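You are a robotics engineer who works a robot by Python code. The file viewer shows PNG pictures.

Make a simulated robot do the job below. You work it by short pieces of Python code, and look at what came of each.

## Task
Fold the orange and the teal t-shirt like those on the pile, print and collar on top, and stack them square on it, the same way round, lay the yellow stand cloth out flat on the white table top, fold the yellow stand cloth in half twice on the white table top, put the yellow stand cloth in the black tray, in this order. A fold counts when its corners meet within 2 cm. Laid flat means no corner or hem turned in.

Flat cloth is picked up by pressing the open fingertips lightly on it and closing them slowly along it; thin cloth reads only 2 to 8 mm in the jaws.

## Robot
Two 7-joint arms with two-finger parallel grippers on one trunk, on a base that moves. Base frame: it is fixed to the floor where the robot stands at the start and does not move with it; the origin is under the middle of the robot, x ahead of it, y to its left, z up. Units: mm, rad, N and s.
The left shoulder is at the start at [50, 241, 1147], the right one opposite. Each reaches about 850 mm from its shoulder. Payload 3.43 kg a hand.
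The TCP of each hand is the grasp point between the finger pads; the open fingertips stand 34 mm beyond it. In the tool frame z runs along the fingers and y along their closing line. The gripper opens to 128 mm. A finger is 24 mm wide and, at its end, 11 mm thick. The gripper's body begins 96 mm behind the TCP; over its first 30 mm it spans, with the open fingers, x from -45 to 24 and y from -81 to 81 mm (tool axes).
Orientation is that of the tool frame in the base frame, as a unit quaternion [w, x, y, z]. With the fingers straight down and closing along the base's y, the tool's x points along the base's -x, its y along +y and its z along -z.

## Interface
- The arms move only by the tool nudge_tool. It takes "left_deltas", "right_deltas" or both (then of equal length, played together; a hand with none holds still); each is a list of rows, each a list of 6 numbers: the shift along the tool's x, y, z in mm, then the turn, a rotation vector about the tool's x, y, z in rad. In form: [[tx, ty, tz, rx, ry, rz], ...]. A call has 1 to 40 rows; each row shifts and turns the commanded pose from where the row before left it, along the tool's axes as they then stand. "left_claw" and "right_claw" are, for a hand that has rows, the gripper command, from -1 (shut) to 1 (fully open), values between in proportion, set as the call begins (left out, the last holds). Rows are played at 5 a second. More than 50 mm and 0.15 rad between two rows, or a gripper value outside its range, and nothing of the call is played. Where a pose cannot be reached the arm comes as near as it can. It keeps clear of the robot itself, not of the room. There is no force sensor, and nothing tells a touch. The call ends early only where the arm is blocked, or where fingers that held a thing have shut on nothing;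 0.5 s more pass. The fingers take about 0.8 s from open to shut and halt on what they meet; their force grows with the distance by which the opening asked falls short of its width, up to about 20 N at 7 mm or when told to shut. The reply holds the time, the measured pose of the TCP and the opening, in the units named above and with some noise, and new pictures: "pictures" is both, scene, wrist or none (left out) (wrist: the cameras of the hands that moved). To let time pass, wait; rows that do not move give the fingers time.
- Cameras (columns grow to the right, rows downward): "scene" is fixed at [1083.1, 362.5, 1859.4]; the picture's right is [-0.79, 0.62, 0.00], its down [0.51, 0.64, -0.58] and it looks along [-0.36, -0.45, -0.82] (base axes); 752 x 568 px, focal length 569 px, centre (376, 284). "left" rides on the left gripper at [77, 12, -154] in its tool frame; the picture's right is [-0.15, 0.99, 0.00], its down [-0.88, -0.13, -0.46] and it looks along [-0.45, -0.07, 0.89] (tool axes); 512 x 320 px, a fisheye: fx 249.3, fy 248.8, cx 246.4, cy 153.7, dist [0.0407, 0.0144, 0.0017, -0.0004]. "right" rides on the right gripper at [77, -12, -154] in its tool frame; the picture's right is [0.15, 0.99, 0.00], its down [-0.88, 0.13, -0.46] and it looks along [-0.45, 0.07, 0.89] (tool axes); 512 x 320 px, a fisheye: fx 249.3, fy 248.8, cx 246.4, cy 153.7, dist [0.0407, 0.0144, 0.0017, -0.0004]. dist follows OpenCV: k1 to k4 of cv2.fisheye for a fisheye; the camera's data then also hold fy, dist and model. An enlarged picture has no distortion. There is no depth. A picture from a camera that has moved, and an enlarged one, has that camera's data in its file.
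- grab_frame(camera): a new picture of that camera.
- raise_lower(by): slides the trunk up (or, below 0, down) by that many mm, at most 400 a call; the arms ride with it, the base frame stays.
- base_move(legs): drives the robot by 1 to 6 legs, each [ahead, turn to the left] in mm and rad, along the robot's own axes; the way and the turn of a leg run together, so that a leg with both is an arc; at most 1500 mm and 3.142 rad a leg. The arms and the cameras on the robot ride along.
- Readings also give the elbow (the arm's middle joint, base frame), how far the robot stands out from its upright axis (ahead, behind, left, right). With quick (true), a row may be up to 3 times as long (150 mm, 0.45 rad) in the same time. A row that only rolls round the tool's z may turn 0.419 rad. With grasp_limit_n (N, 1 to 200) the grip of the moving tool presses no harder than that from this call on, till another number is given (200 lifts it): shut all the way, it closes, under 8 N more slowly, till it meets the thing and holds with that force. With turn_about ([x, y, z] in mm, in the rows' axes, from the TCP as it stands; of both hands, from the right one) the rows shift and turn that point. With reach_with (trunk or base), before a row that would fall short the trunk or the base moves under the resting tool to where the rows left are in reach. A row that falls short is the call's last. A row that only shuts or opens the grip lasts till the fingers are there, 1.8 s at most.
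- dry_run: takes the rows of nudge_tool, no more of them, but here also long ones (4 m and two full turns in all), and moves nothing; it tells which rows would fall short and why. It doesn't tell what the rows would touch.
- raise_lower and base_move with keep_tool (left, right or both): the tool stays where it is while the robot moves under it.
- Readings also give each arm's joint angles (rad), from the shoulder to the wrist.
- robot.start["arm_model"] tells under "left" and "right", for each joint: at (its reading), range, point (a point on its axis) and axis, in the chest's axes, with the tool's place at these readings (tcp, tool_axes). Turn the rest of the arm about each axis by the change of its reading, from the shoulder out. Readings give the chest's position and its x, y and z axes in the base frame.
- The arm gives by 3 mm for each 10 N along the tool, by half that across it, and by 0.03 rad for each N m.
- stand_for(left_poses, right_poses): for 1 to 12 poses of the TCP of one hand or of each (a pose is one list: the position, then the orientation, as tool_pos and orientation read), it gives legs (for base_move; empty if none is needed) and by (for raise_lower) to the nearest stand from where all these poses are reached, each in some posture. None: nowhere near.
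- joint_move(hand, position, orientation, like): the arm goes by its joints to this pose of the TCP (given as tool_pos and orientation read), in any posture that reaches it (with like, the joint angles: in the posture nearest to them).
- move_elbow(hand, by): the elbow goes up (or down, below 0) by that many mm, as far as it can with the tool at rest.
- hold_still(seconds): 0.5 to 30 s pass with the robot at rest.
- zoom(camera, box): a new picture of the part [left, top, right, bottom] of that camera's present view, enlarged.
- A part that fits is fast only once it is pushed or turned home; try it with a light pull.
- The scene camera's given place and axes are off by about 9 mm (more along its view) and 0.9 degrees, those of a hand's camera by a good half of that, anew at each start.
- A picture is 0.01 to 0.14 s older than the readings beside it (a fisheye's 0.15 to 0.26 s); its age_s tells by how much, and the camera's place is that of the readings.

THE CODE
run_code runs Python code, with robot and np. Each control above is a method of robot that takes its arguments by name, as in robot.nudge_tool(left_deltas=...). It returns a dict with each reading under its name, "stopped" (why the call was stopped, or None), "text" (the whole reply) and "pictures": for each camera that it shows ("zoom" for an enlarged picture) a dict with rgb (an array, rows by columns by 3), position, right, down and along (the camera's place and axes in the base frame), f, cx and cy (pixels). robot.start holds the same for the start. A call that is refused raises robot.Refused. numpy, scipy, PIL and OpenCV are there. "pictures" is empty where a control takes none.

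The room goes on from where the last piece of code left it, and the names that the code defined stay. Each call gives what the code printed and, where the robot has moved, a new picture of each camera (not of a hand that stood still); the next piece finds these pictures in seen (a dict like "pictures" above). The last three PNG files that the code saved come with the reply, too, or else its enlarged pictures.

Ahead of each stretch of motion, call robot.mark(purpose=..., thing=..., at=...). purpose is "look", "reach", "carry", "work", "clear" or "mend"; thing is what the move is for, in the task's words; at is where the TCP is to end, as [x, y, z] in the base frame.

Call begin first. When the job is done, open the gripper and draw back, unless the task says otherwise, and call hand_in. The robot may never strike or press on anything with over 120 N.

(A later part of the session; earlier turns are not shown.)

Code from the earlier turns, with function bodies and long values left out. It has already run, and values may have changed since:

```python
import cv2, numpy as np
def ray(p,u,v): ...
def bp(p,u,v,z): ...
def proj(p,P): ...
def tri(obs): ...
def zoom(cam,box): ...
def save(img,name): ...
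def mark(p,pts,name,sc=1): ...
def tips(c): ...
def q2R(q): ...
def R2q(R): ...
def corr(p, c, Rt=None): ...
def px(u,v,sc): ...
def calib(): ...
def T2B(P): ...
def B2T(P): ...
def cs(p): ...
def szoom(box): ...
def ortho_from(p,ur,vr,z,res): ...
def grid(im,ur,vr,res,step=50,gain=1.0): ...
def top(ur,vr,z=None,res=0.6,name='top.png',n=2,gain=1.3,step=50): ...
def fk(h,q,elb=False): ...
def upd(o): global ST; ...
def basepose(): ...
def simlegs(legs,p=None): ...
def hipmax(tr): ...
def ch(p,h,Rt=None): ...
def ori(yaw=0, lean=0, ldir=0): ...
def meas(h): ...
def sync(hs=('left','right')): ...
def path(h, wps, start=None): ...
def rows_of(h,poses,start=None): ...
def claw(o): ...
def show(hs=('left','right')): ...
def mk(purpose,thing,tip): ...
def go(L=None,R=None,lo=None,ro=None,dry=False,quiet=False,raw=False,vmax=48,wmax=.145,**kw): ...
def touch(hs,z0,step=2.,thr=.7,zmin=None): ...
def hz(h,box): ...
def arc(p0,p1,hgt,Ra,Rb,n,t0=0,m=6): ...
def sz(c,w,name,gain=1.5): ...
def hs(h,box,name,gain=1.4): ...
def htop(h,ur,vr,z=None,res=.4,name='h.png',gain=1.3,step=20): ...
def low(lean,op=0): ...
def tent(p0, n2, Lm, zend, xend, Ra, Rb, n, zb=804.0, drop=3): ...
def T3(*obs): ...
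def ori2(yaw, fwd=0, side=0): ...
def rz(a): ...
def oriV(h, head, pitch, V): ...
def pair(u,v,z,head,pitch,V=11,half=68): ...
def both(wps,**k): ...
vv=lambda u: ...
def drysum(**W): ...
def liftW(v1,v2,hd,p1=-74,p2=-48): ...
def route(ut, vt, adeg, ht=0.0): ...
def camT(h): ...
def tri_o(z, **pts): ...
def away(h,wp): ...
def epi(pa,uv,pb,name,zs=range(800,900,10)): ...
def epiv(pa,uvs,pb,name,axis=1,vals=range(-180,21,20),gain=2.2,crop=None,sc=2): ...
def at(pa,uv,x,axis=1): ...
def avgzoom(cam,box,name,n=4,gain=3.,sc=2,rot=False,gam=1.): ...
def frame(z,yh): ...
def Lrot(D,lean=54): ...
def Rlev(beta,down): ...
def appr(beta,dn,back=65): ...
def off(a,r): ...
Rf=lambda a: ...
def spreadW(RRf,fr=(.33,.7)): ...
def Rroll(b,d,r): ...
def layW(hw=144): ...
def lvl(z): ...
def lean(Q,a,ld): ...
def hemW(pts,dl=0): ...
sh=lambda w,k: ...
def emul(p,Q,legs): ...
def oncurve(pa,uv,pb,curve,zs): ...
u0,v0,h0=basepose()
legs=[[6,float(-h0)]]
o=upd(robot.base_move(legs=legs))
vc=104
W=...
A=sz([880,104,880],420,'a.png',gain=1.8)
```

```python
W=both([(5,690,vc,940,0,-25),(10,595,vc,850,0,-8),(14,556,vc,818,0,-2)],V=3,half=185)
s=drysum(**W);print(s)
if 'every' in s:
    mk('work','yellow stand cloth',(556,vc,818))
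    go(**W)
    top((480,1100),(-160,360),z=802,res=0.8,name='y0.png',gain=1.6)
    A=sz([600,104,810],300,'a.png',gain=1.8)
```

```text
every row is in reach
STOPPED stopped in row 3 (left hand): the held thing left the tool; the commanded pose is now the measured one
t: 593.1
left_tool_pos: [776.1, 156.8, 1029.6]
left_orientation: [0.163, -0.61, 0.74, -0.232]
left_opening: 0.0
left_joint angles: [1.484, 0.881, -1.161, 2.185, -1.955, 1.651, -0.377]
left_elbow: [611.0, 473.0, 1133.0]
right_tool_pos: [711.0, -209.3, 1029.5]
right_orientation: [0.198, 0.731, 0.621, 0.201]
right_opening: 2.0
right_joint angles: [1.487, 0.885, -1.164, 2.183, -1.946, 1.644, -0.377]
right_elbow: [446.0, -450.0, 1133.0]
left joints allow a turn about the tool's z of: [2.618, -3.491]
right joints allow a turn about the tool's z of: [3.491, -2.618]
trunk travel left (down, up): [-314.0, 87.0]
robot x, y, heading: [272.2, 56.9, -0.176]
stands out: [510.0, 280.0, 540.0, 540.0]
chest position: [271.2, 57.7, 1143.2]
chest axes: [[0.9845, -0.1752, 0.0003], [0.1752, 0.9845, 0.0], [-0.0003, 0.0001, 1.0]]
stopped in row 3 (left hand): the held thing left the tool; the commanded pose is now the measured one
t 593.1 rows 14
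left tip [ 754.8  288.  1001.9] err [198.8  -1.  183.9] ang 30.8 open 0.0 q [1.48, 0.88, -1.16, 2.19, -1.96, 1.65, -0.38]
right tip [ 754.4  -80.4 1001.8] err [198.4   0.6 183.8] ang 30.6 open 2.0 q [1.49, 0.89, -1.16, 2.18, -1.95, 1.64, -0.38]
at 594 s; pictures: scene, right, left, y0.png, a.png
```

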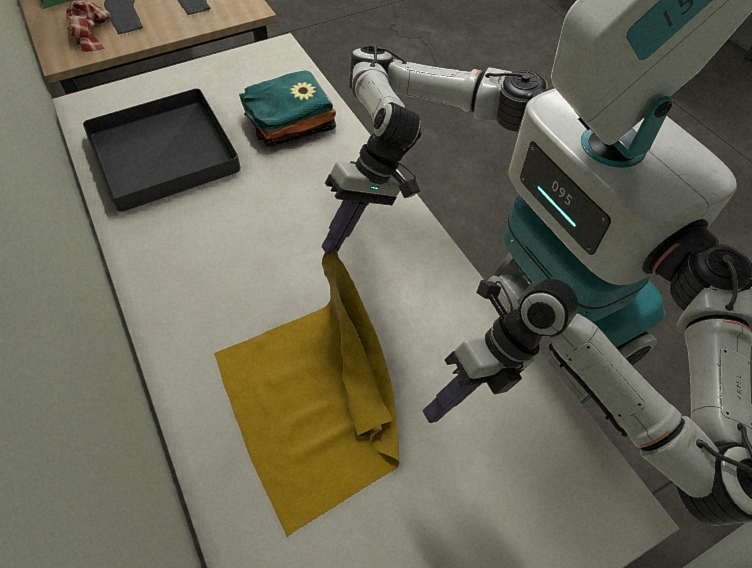

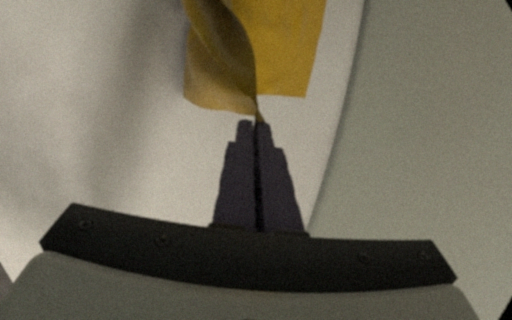

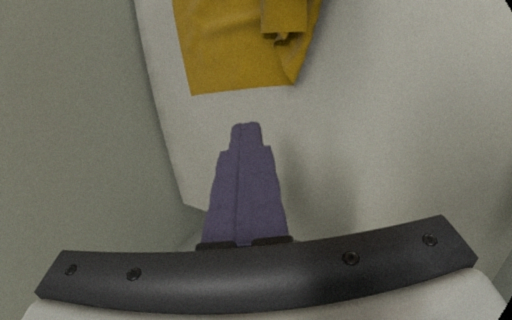

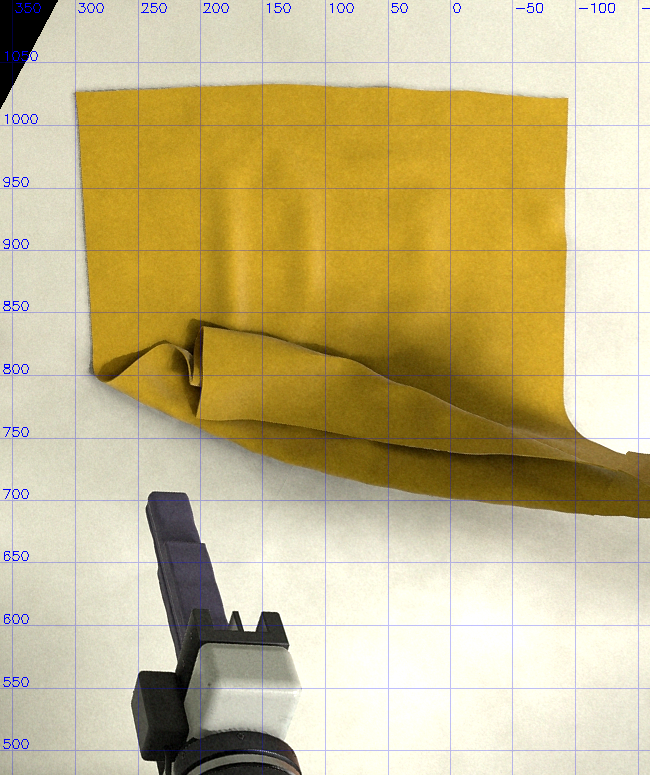

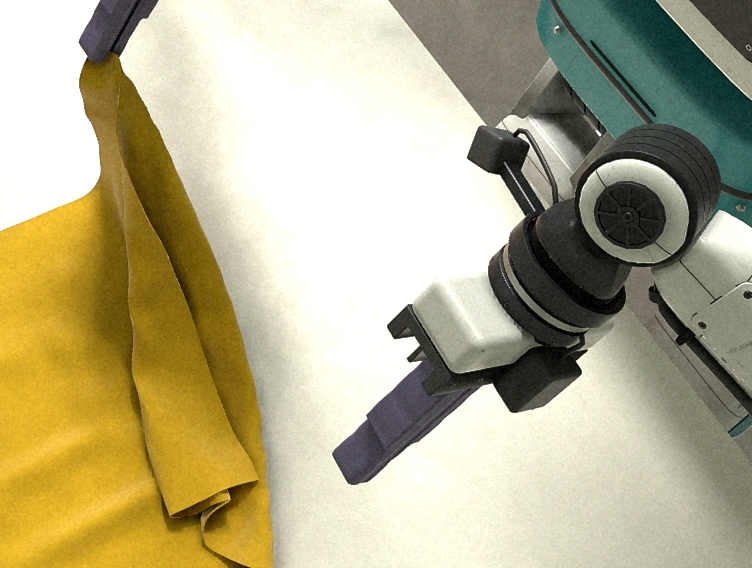

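```python
sync(['left','right'])
A=sz([800,200,830],130,'a.png',gain=1.9)
Lz=hs('left',[235,0,335,90],'l.png',gain=1.9)
C=hs('right',[150,0,330,130],'r.png',gain=2.0)
```

```text
at 594 s; pictures: a.png, l.png, r.png
```

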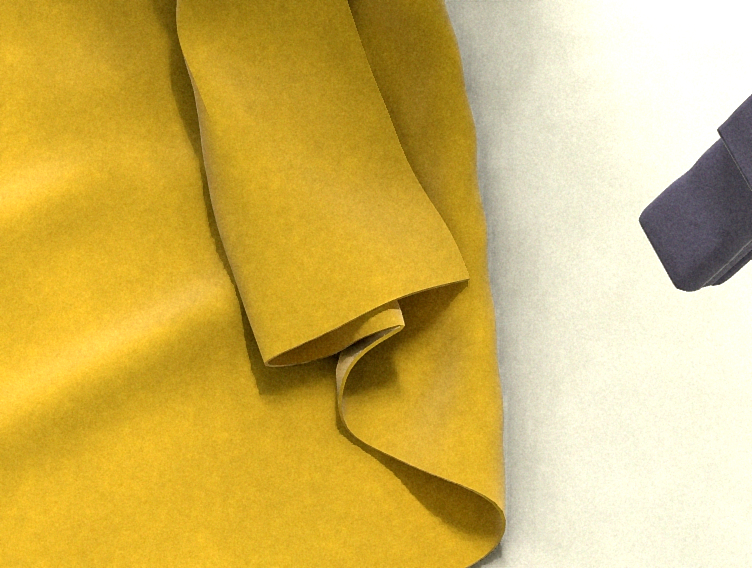

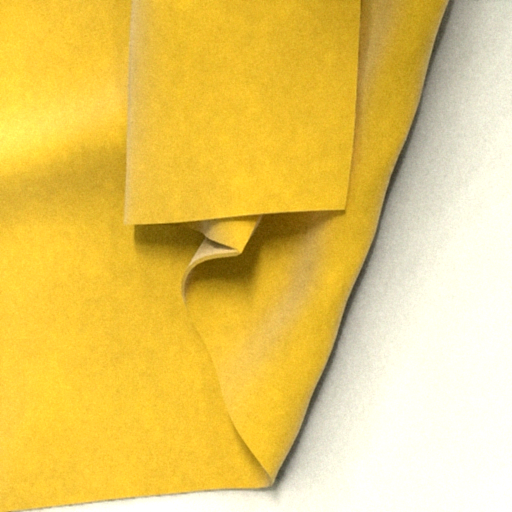

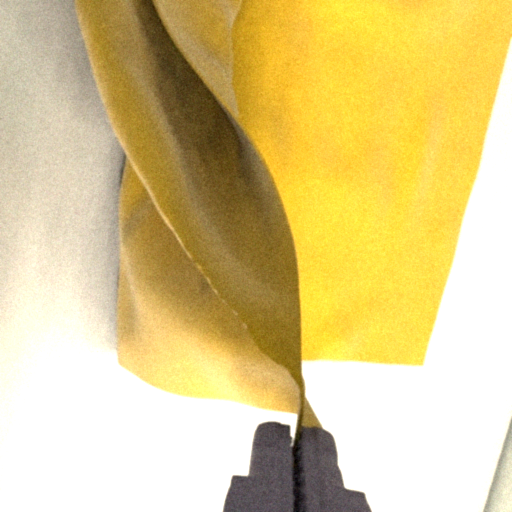

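```python
print('A',T3((A,468,279),(Lz,345,209)))
print('pleat',T3((A,267,363),(Lz,126,224)))
print('under pleat',T3((A,404,325),(Lz,241,251)))
print('fold',T3((A,503,535),(Lz,272,484)))
Lc=[(345,209),(350,170),(356,110),(360,0)]
for uv in [(455,245),(440,215),(410,165),(385,100),(360,35)]:
    a=oncurve(A,uv,Lz,Lc,np.arange(800,950,.5));print(uv,round(a[0],1),a[1].round(0))
Lc=[(345,209),(260,214),(190,221),(126,224)]
for uv in [(430,288),(395,300),(340,322)]:
    a=oncurve(A,uv,Lz,Lc,np.arange(800,950,.5));print(uv,round(a[0],1),a[1].round(0))
Lc=[(272,484),(300,430),(340,320),(375,235),(410,130),(447,0)]
for uv in [(502,450),(497,350),(488,250),(477,150),(462,70)]:
    a=oncurve(A,uv,Lz,Lc,np.arange(795,950,.5));print('near fold',uv,round(a[0],1),a[1].round(0))
```

```text
A (array([768.4, 206.8, 810.2]), [np.float64(0.0), np.float64(0.0)])
pleat (array([839.7, 200.5, 809.1]), [np.float64(0.5), np.float64(0.5)])
under pleat (array([796.5, 213.5, 819.6]), [np.float64(0.2), np.float64(0.2)])
fold (array([798.1, 283.6, 803.4]), [np.float64(0.1), np.float64(0.1)])
(455, 245) 0.2 [766. 194. 810.]
(440, 215) 0.4 [765. 182. 808.]
(410, 165) 0.6 [765. 161. 804.]
(385, 100) 81.1 [767. 146. 830.]
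(360, 35) 187.9 [770. 132. 856.]
(430, 288) 0.2 [782. 205. 816.]
(395, 300) 0.3 [795. 204. 818.]
(340, 322) 0.3 [814. 203. 818.]
near fold (502, 450) 0.4 [785. 259. 801.]
near fold (497, 350) 0.5 [770. 230. 803.]
near fold (488, 250) 0.3 [756. 199. 802.]
near fold (477, 150) 0.5 [743. 167. 806.]
near fold (462, 70) 85.7 [743. 153. 842.]
at 594 s; pictures: none, as the robot has not moved
```

```python
QA=ori(0,3,90)
W=dict(L=[(6,(765,235,905),ori(40,14,170)),(11,(777,190,835),QA)])
print(drysum(L=W['L']+[(14,(777,189,808),None)]))
mk('mend','yellow stand cloth',(777,189,808))
go(**W,lo=42)
Lz=hs('left',[190,60,310,180],'l.png',gain=1.9)
A=sz([790,200,830],130,'a.png',gain=1.9)
```

```text
every row is in reach
t 597.2 rows 13
left tip [777.2 190.1 834.9] err [ 0.2  0.1 -0.1] ang 0.3 open 42.2 q [1.39, 0.39, -1.43, 1.41, -1.72, 1.57, -2.15]
at 597 s; pictures: scene, left, l.png, a.png
```

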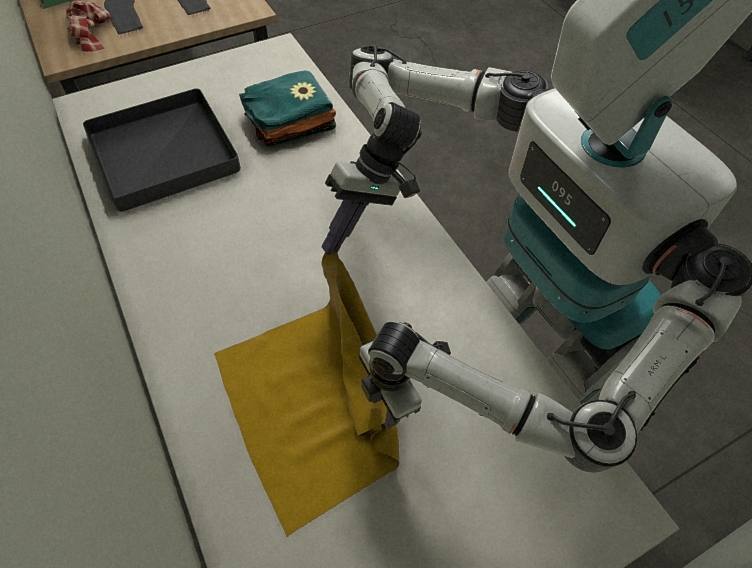

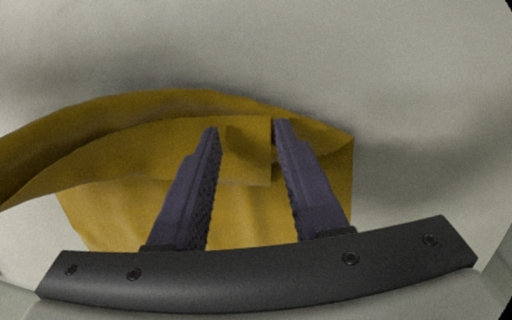

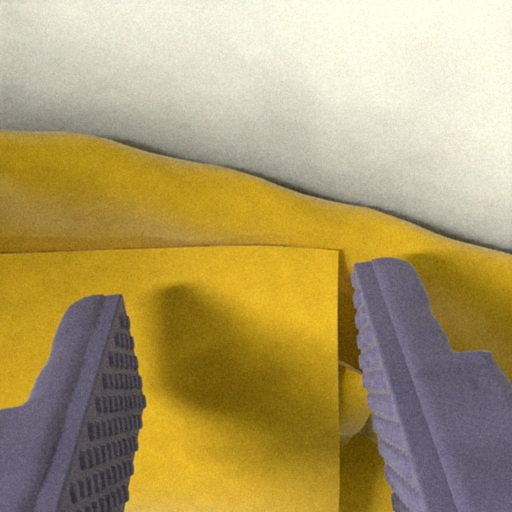

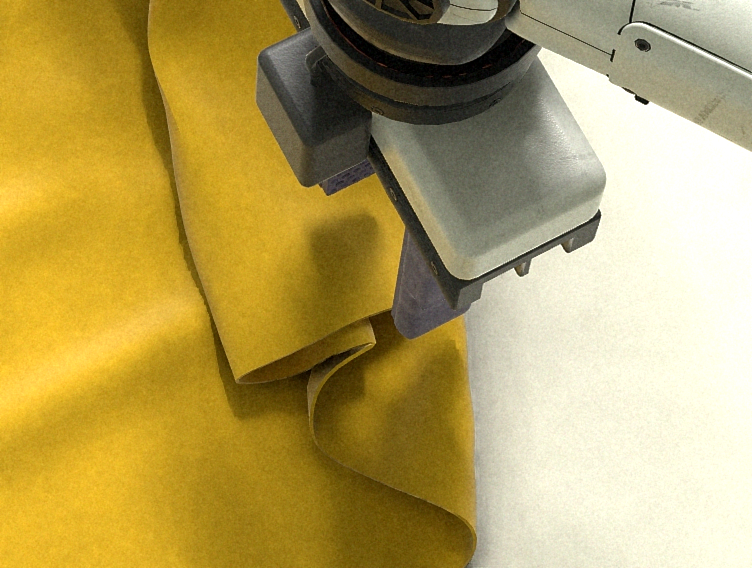

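```python
print(at(Lz,(338,250),810,2),at(Lz,(339,362),818,2),at(Lz,(362,375),819,2))
go(L=[(4,(777,189.5,807.5),None)])
Lz=hs('left',[190,80,310,180],'l.png',gain=1.9)
A=sz([790,200,820],110,'a.png',gain=1.9)
```

```text
[770.9 210.  810. ] [793.1 207.9 818. ] [796.2 212.5 819. ]
t 598.3 rows 4
left tip [777.4 189.1 807.8] err [ 0.4 -0.4  0.3] ang 0.4 open 42.2 q [1.35, 0.39, -1.45, 1.39, -1.75, 1.52, -2.15]
at 598 s; pictures: scene, left, l.png, a.png
```

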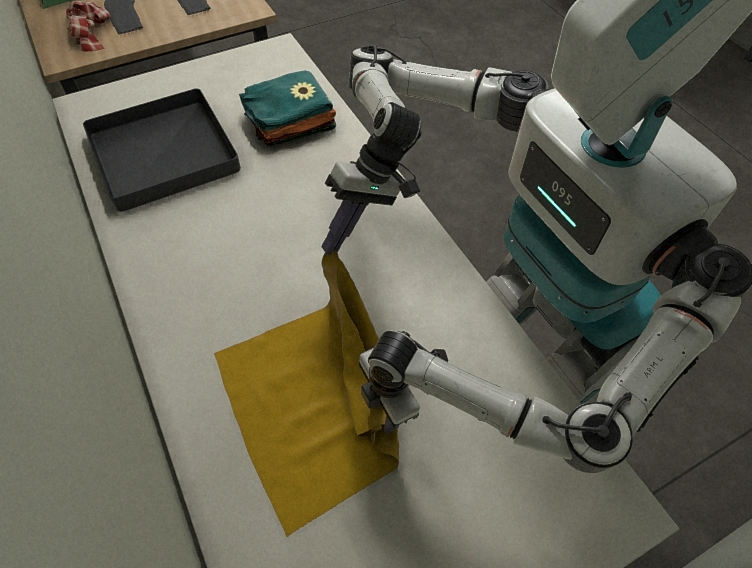

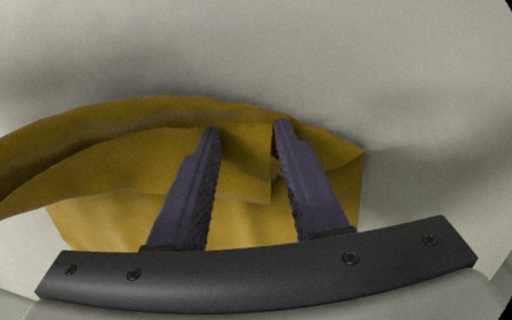

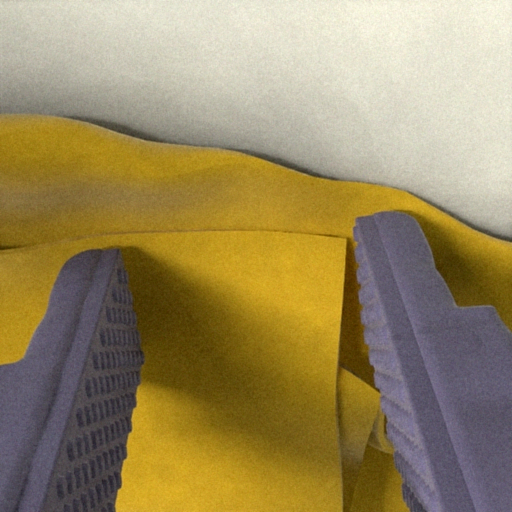

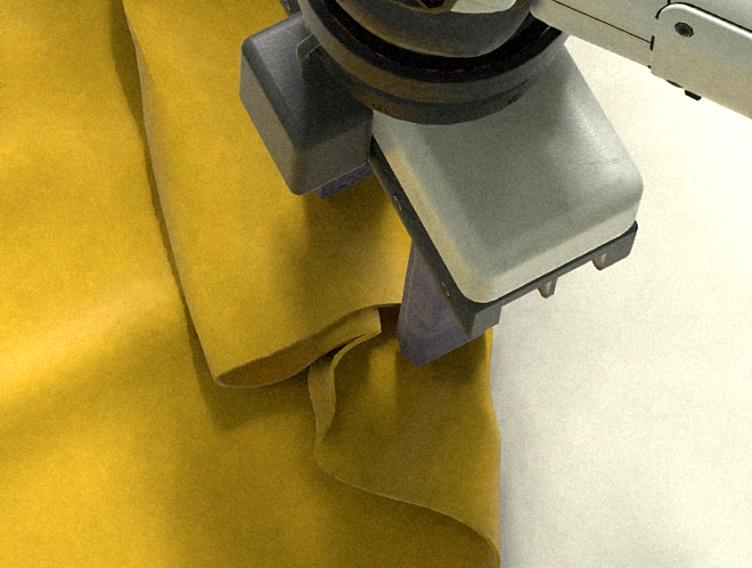

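```python
go(L=[(7,None,None)],lo=0,grasp_limit_n=6)
Lz=hs('left',[200,90,300,180],'l.png',gain=1.9)
A=sz([790,200,820],110,'a.png',gain=1.9)
```

```text
t 602.5 rows 7
left tip [777.5 189.1 808.2] err [ 0.5 -0.4  0.7] ang 0.4 open 2.7 q [1.35, 0.39, -1.45, 1.39, -1.75, 1.52, -2.15]
at 603 s; pictures: scene, left, l.png, a.png
```

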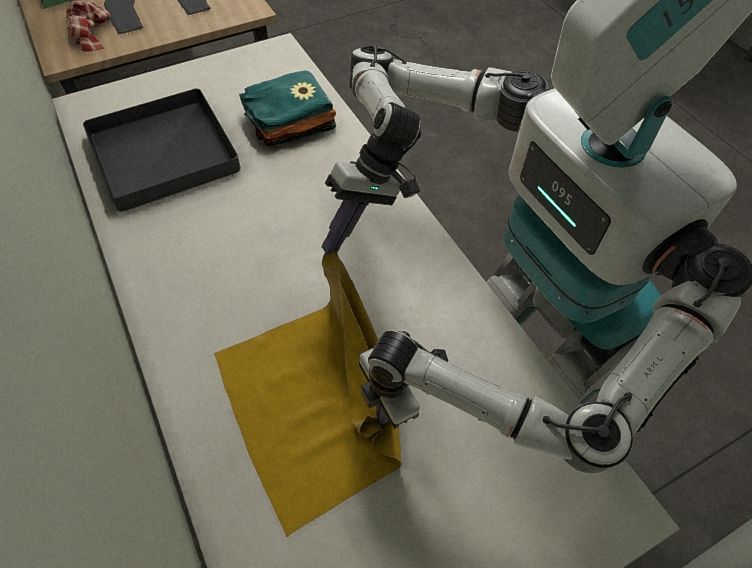

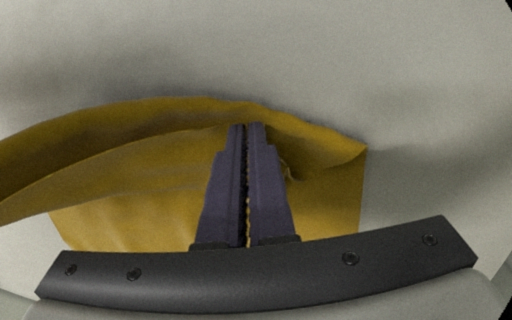

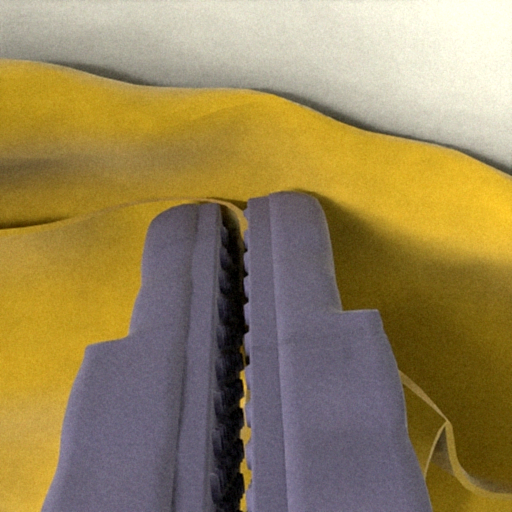

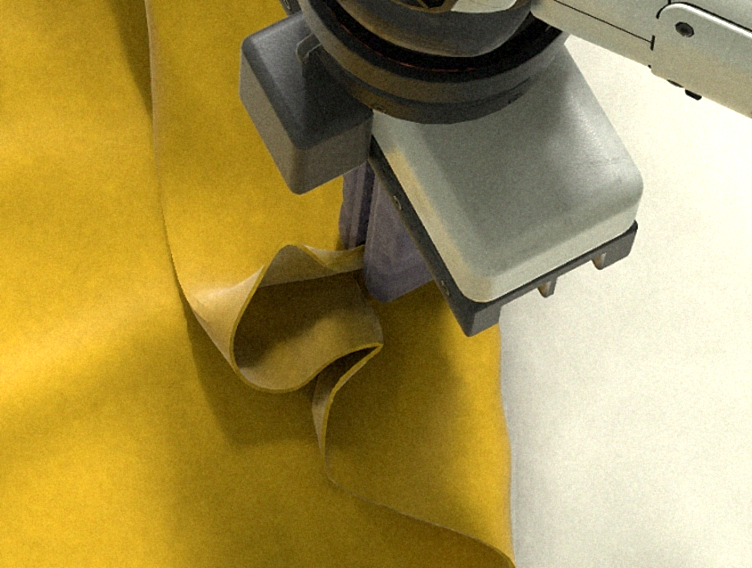

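```python
Rr=lambda p:oriV('right',0,p,3)
W=dict(L=[(2,None,None),(6,(762,215,865),ori(0,8,110)),(11,(715,275,960),ori(2,14,130)),(16,(640,281,900),ori(2,16,105))],
       R=[(6,(750,-80,997),None),(11,(715,-80,965),Rr(-27)),(16,(640,-80,895),Rr(-15))])
s=drysum(**W);print(s)
if 'every' in s:
    mk('mend','yellow stand cloth',(640,281,900))
    go(**W,lo=0,ro=0,grasp_limit_n=18)
    top((480,1100),(-160,360),z=802,res=0.8,name='y0.png',gain=1.6)
```

```text
every row is in reach
t 606.2 rows 16
left tip [640.  281.2 899.7] err [ 0.   0.2 -0.3] ang 0.4 open 2.7 q [1.32, 1.07, -1.23, 2.2, -1.54, 1.46, -2.0]
right tip [640.2 -79.4 894.9] err [ 0.2  0.6 -0.1] ang 0.2 open 2.0 q [1.3, 0.96, -1.23, 2.37, -1.84, 1.65, -0.23]
at 606 s; pictures: scene, right, left, y0.png
```

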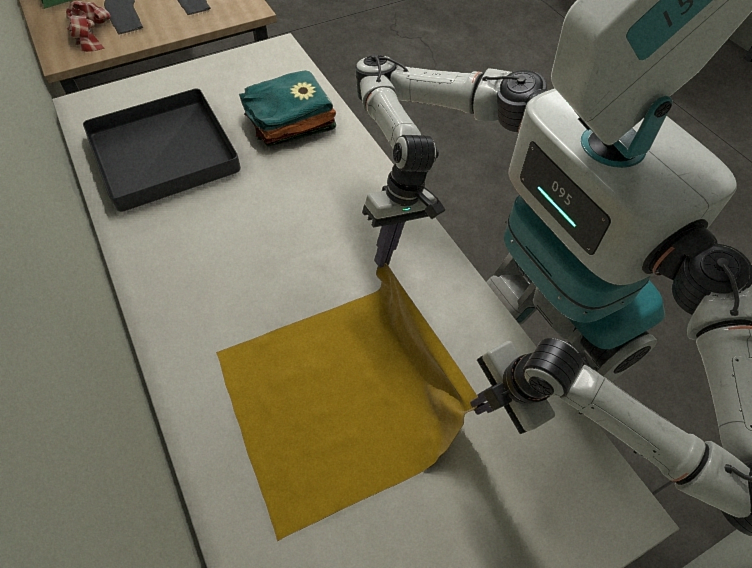

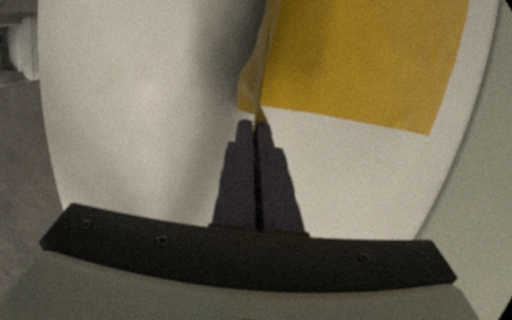

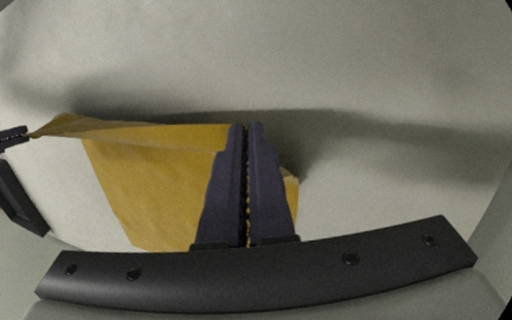

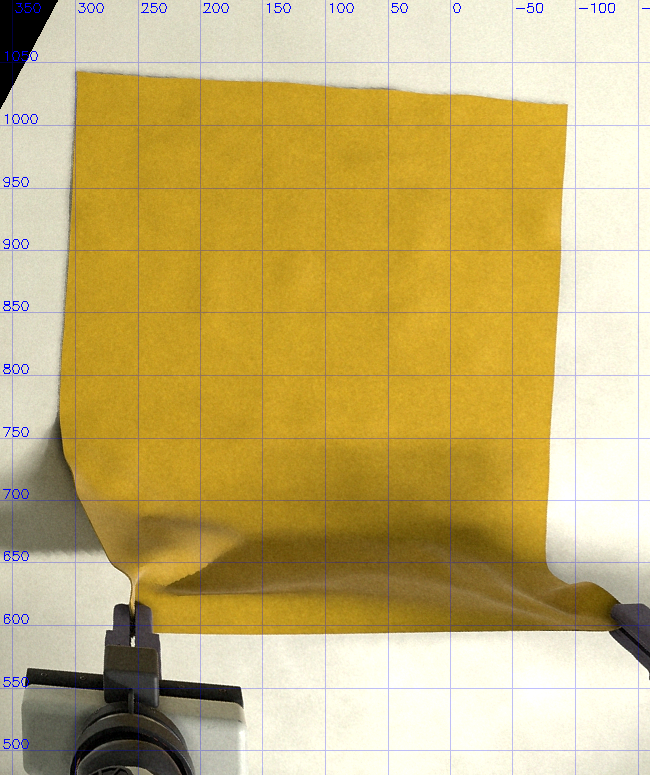

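```python
W=dict(L=[(4,(590,283,850),ori(2,18,95)),(9,(548,285,814),ori(2,20,88))],
       R=[(4,(588,-78,848),Rr(-7)),(9,(546,-76,812),Rr(-2))])
s=drysum(**W);print(s)
if 'every' in s:
    mk('work','yellow stand cloth',(548,285,814))
    go(**W)
    top((480,1100),(-160,360),z=802,res=0.8,name='y0.png',gain=1.6)
    A=sz([560,104,810],270,'a.png',gain=1.8)
```

```text
every row is in reach
t 608.6 rows 9
left tip [548.3 284.3 813.3] err [ 0.3 -0.7 -0.7] ang 0.5 open 2.7 q [1.04, 1.28, -1.33, 2.41, -1.7, 1.19, -2.02]
right tip [545.8 -75.7 812. ] err [-0.2  0.3 -0. ] ang 0.3 open 2.0 q [1.1, 0.98, -1.36, 2.45, -1.9, 1.6, -0.14]
at 609 s; pictures: scene, right, left, y0.png, a.png
```

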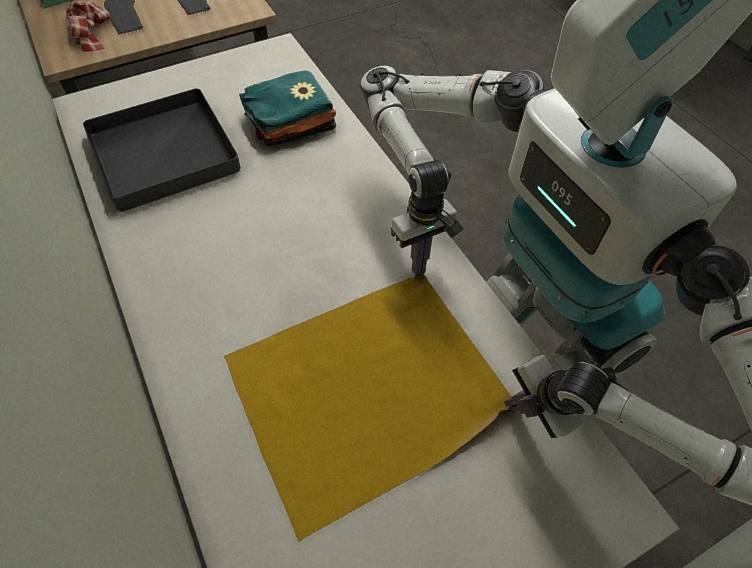

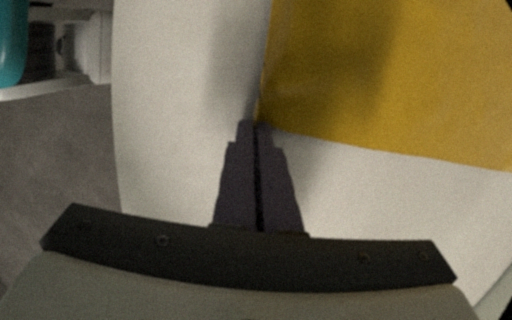

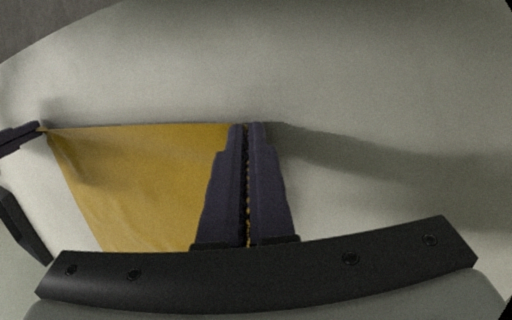

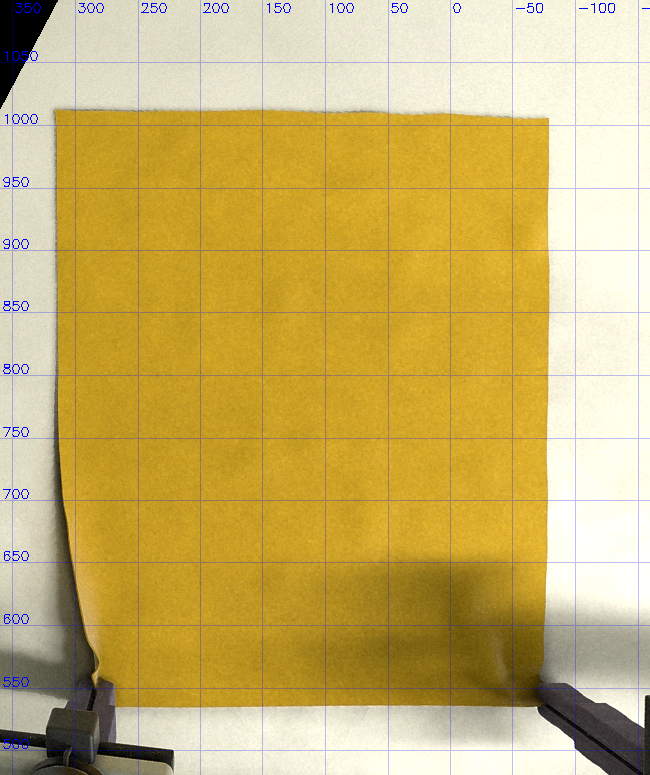

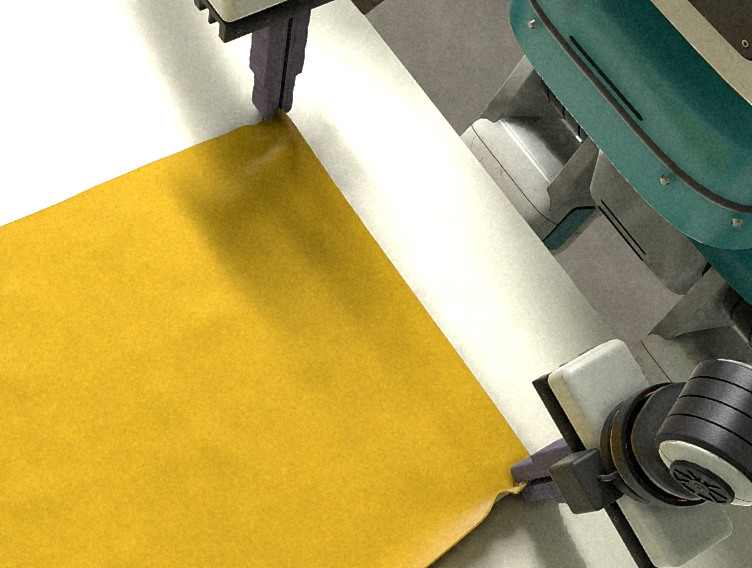

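```python
W=dict(L=[(2,None,None),(5,(548,296,818),None),(9,(552,305,880),ori(30,10,80))],
       R=[(2,None,None),(5,(540,-76,818),None),(9,(545,-72,880),Rr(0))])
s=drysum(**W);print(s)
if 'every' in s:
    mk('clear','yellow stand cloth',(552,305,880))
    go(**W,lo=44,ro=44,grasp_limit_n=18)
    top((480,1100),(-160,360),z=802,res=0.8,name='y0.png',gain=1.6)
    A=sz([560,104,810],270,'a.png',gain=1.8)
```

```text
every row is in reach
t 611.5 rows 9
left tip [552.5 304.9 880.2] err [ 0.5 -0.1  0.2] ang 0.5 open 43.9 q [1.29, 1.18, -1.26, 2.43, -1.52, 1.53, -1.39]
right tip [545.2 -71.7 880.4] err [0.2 0.3 0.4] ang 0.1 open 44.2 q [1.28, 0.94, -1.24, 2.45, -1.6, 1.71, -0.09]
at 611 s; pictures: scene, right, left, y0.png, a.png
```

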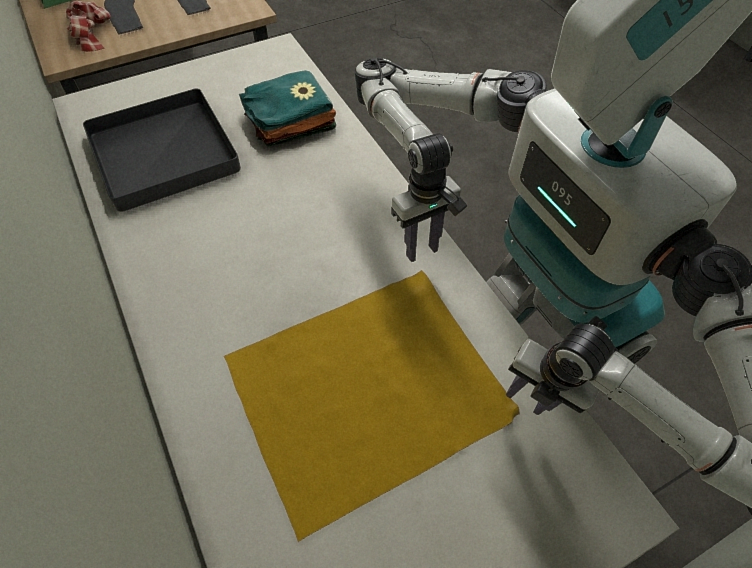

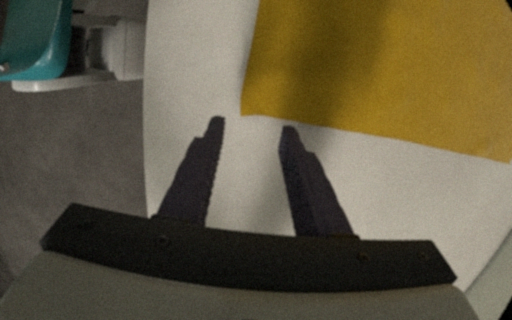

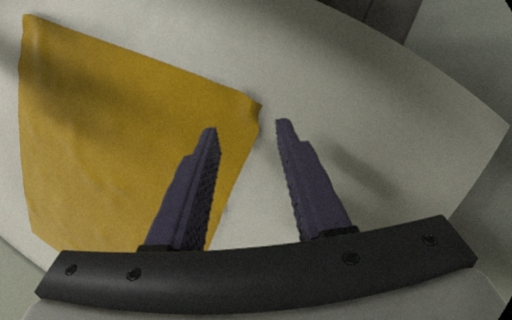

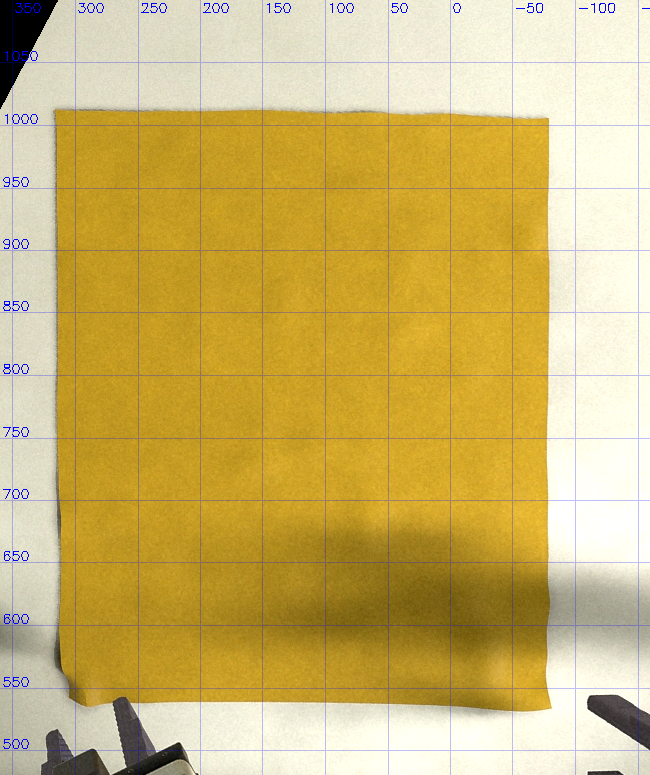

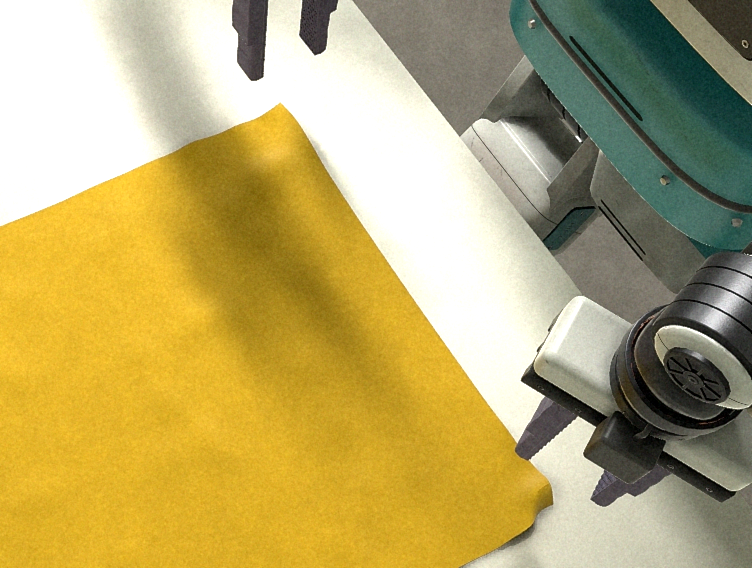

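```python
A=sz([550,300,805],60,'a.png',gain=1.9)
Lz=hs('left',[220,75,290,145],'l.png',gain=2.0)
C=hs('right',[215,75,295,145],'r.png',gain=2.2)
```

```text
at 611 s; pictures: a.png, l.png, r.png
```

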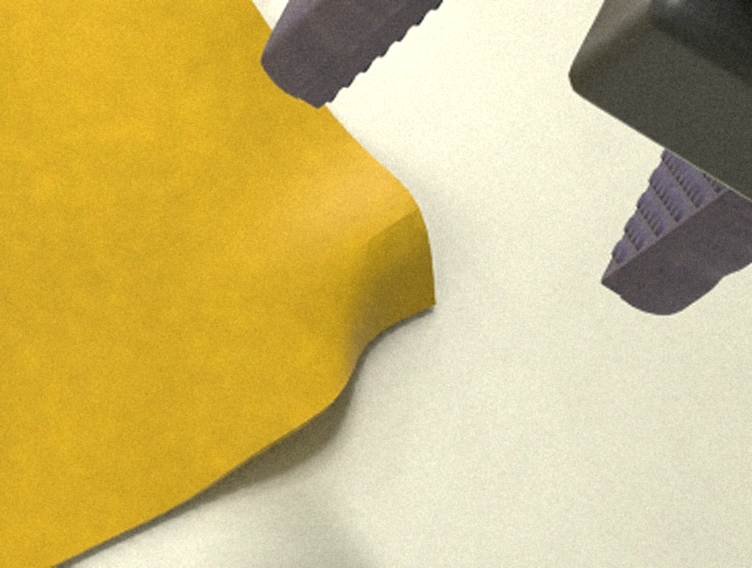

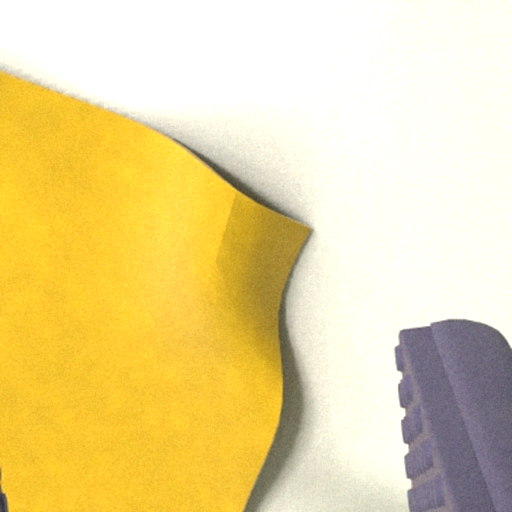

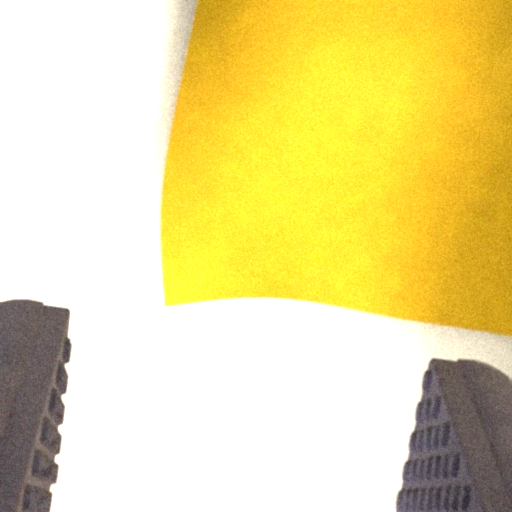

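```python
print('tip',T3((A,436,304),(Lz,313,230)))
print('kink',T3((A,419,208),(Lz,237,192)))
Lc=[(313,230),(292,270),(280,310),(280,350),(283,400),(272,450),(245,511)]
for uv in [(385,328),(355,365),(335,402),(290,435),(230,470),(150,522)]:
    a=oncurve(A,uv,Lz,Lc,np.arange(790,850,.25));print(uv,round(a[0],1),a[1].round(1))
Lc=[(237,192),(200,160),(160,132),(80,100),(0,72)]
for uv in [(400,180),(370,155),(335,115)]:
    a=oncurve(A,uv,Lz,Lc,np.arange(790,850,.25));print(uv,round(a[0],1),a[1].round(1))
A2=sz([550,-60,805],60,'a.png',gain=1.9)
```

```text
tip (array([541.2, 305.7, 800.4]), [np.float64(0.3), np.float64(0.3)])
kink (array([538.6, 293.7, 810. ]), [np.float64(0.1), np.float64(0.1)])
(385, 328) 0.5 [566.7 313.3 837.2]
(355, 365) 0.5 [569.7 313.6 827. ]
(335, 402) 0.1 [564.1 310.8 799.2]
(290, 435) 0.2 [577.6 314.2 809.5]
(230, 470) 8.9 [586.4 313.1 803.2]
(150, 522) 38.1 [596.8 311.3 790. ]
(400, 180) 0.5 [537.3 287.9 807.5]
(370, 155) 0.3 [537.  281.2 803. ]
(335, 115) 0.2 [537.2 272.8 801.5]
at 611 s; pictures: a.png
```

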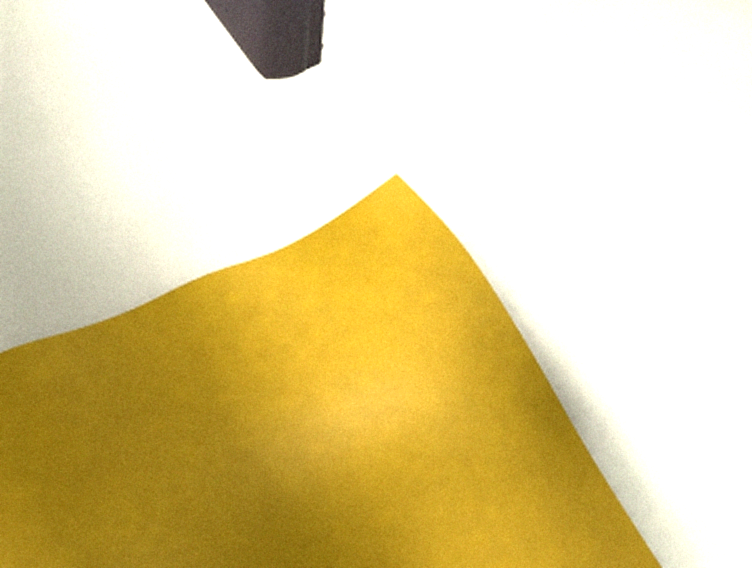

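```python
upd(robot.hold_still(seconds=1.5));sync(['left','right'])
def lim(h,u,vs,Qf,mid):
    last=None
    for v in vs:
        s=drysum(**{('L' if h=='left' else 'R'):[(8,*mid),(16,(u,v,804),Qf)]})
        if 'every' in s:last=v
        else: return last,s[:120]
    return last,''
for u in (500,540,580):
    print('L near',u,lim('left',u,range(20,-140,-15),ori(180,0,0),((600,150,880),ori(110,0,0))))
for u in (500,540,580):
    print('R near',u,lim('right',u,range(180,340,15),ori(-180,0,0),((600,50,880),ori(-140,0,0))))
for u in (710,750,790):
    print('R far',u,lim('right',u,range(60,300,15),ori(0,0,0),((680,-50,880),ori(-45,0,0))))
```

```text
L near 500 (None, 'left hand would fall short: row 16, 17, 18, 19 (row 16: the arm would meet the other arm; short by 20.0 mm and 0.105 rad')
L near 540 (None, 'left hand would fall short: row 16, 17, 18, 19 (row 16: the arm would meet the other arm; short by 10.0 mm and 0.052 rad')
L near 580 (20, 'left hand would fall short: row 19 (row 19: the arm would meet the other arm; short by 4.0 mm and 0.122 rad; the last po')
R near 500 (255, "right hand would fall short: row 15, 16 (row 15: the arm would meet the robot's body; short by 3.0 mm and 0.017 rad")
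R near 540 (225, 'right hand would fall short: row 16 (row 16: the arm would meet the other arm; short by 4.0 mm and 0.052 rad; the last p')
R near 580 (225, 'right hand would fall short: row 15, 16 (row 15: the arm would meet the other arm; short by 7.0 mm and 0.035 rad; the la')
R far 710 (240, "right hand would fall short: row 20 (row 20: the arm would meet the robot's body; short by 4.0 mm and 0.035 rad")
R far 750 (225, "right hand would fall short: row 20 (row 20: the arm would meet the robot's body; short by 8.0 mm and 0.07 rad")
R far 790 (195, "right hand would fall short: row 18 (row 18: the arm would meet the robot's body; short by 8.0 mm and 0.07 rad")
at 613 s; pictures: scene
```

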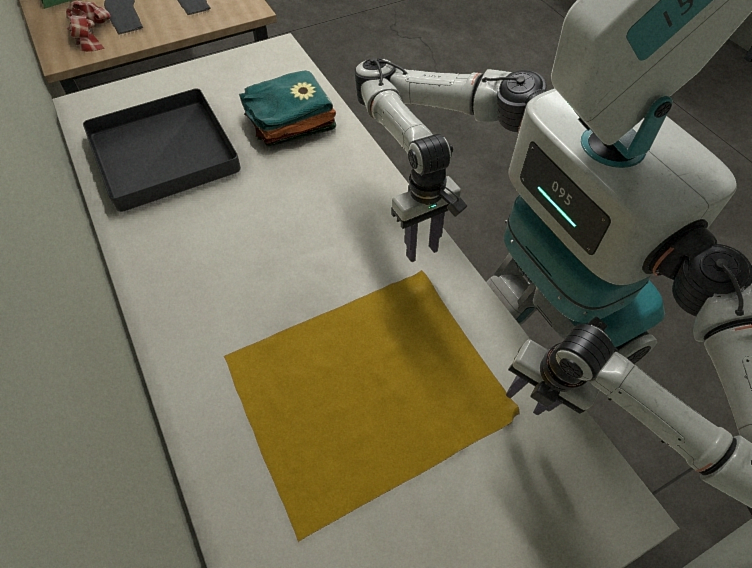

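```python
print('B',T3((A2,397,175),(C,166,304)))
Cc=[(166,304),(162,240),(163,180),(175,100),(197,0)]
for uv in [(440,222),(470,258),(510,320),(550,385),(600,470),(650,548)]:
    a=oncurve(A2,uv,C,Cc,np.arange(790,850,.25));print(uv,round(a[0],1),a[1].round(1))
QL=oriV('left',0,0,0);QR=oriV('right',0,0,0)
W=dict(L=[(8,(556,294,835),QL)],R=[(8,(556,-62,835),QR)])
print(drysum(L=W['L']+[(11,(556,294,802),None)],R=W['R']+[(11,(556,-62,802),None)]))
mk('reach','yellow stand cloth',(556,294,803))
go(**W)
htop('left',(500,620),(230,350),z=803,res=0.25,name='l.png',gain=1.8)
htop('right',(500,620),(-120,0),z=803,res=0.25,name='r.png',gain=2.0)
```

```text
B (array([534.5, -79.4, 804.1]), [np.float64(0.2), np.float64(0.2)])
(440, 222) 0.4 [532.2 -67.6 802.5]
(470, 258) 0.3 [531.2 -58.6 801.8]
(510, 320) 0.2 [531.5 -43.9 801. ]
(550, 385) 0.9 [532.8 -28.2 801.5]
(600, 470) 94.7 [529.3 -14.6 790. ]
(650, 548) 213.4 [530.2   3.8 790. ]
every row is in reach
t 615.0 rows 8
left tip [555.8 293.3 834.9] err [-0.2 -0.7 -0.1] ang 0.6 open 43.9 q [1.24, 0.95, -1.38, 2.4, -1.76, 1.66, -0.14]
right tip [556.1 -62.7 834.4] err [ 0.1 -0.7 -0.6] ang 0.2 open 44.2 q [1.2, 0.85, -1.35, 2.38, -1.78, 1.7, -0.08]
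at 615 s; pictures: scene, right, left, l.png, r.png
```

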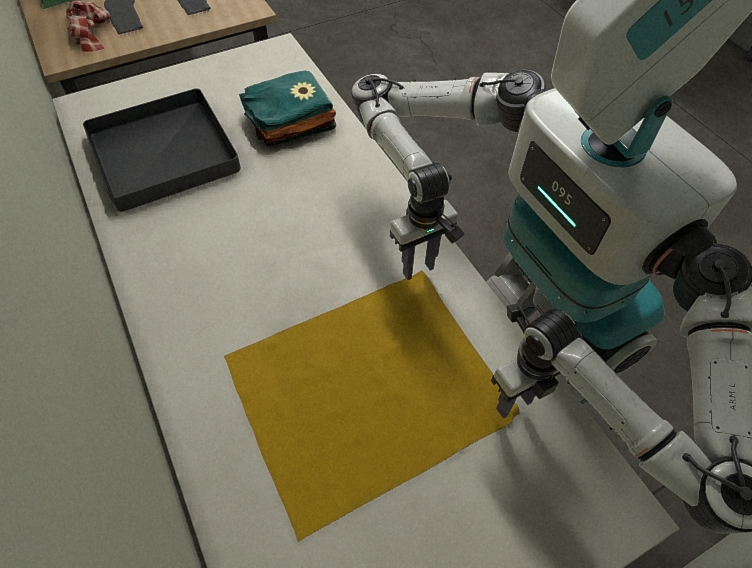

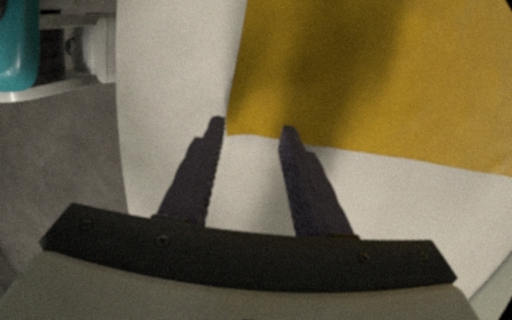

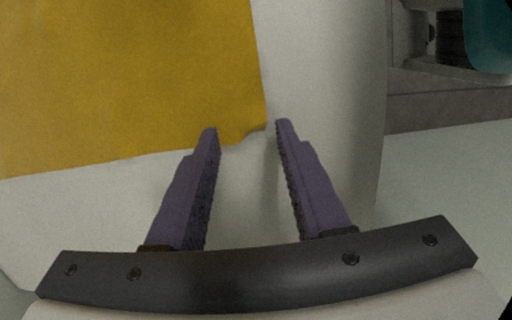

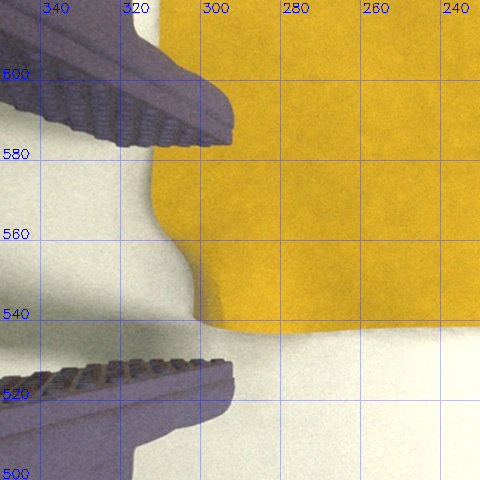

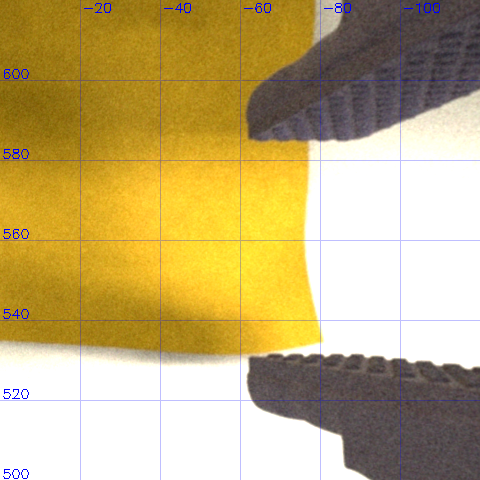

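```python
go(L=[(4,(556,295,801.3),None)],R=[(4,(551,-63,801.3),None)])
go(L=[(7,None,None)],R=[(7,None,None)],lo=0,ro=0,grasp_limit_n=6)
Lz=hs('left',[200,90,300,180],'l.png',gain=1.9)
C=hs('right',[205,90,305,180],'r.png',gain=2.0)
A=sz([560,110,810],270,'a.png',gain=1.8)
```

```text
t 616.1 rows 4
left tip [555.7 294.6 802.6] err [-0.3 -0.4  1.3] ang 0.2 open 43.9 q [1.16, 0.96, -1.44, 2.38, -1.87, 1.6, -0.17]
right tip [551.9 -63.  803.2] err [ 0.9 -0.   1.9] ang 0.1 open 44.5 q [1.13, 0.86, -1.41, 2.38, -1.9, 1.65, -0.1]
t 620.7 rows 7
left tip [555.9 294.5 802.5] err [-0.1 -0.5  1.2] ang 0.2 open 3.1 q [1.16, 0.95, -1.44, 2.38, -1.88, 1.6, -0.16]
right tip [551.  -63.2 803.2] err [ 0.  -0.2  1.9] ang 0.4 open 3.4 q [1.13, 0.87, -1.41, 2.38, -1.89, 1.65, -0.1]
at 621 s; pictures: scene, right, left, l.png, r.png, a.png
```

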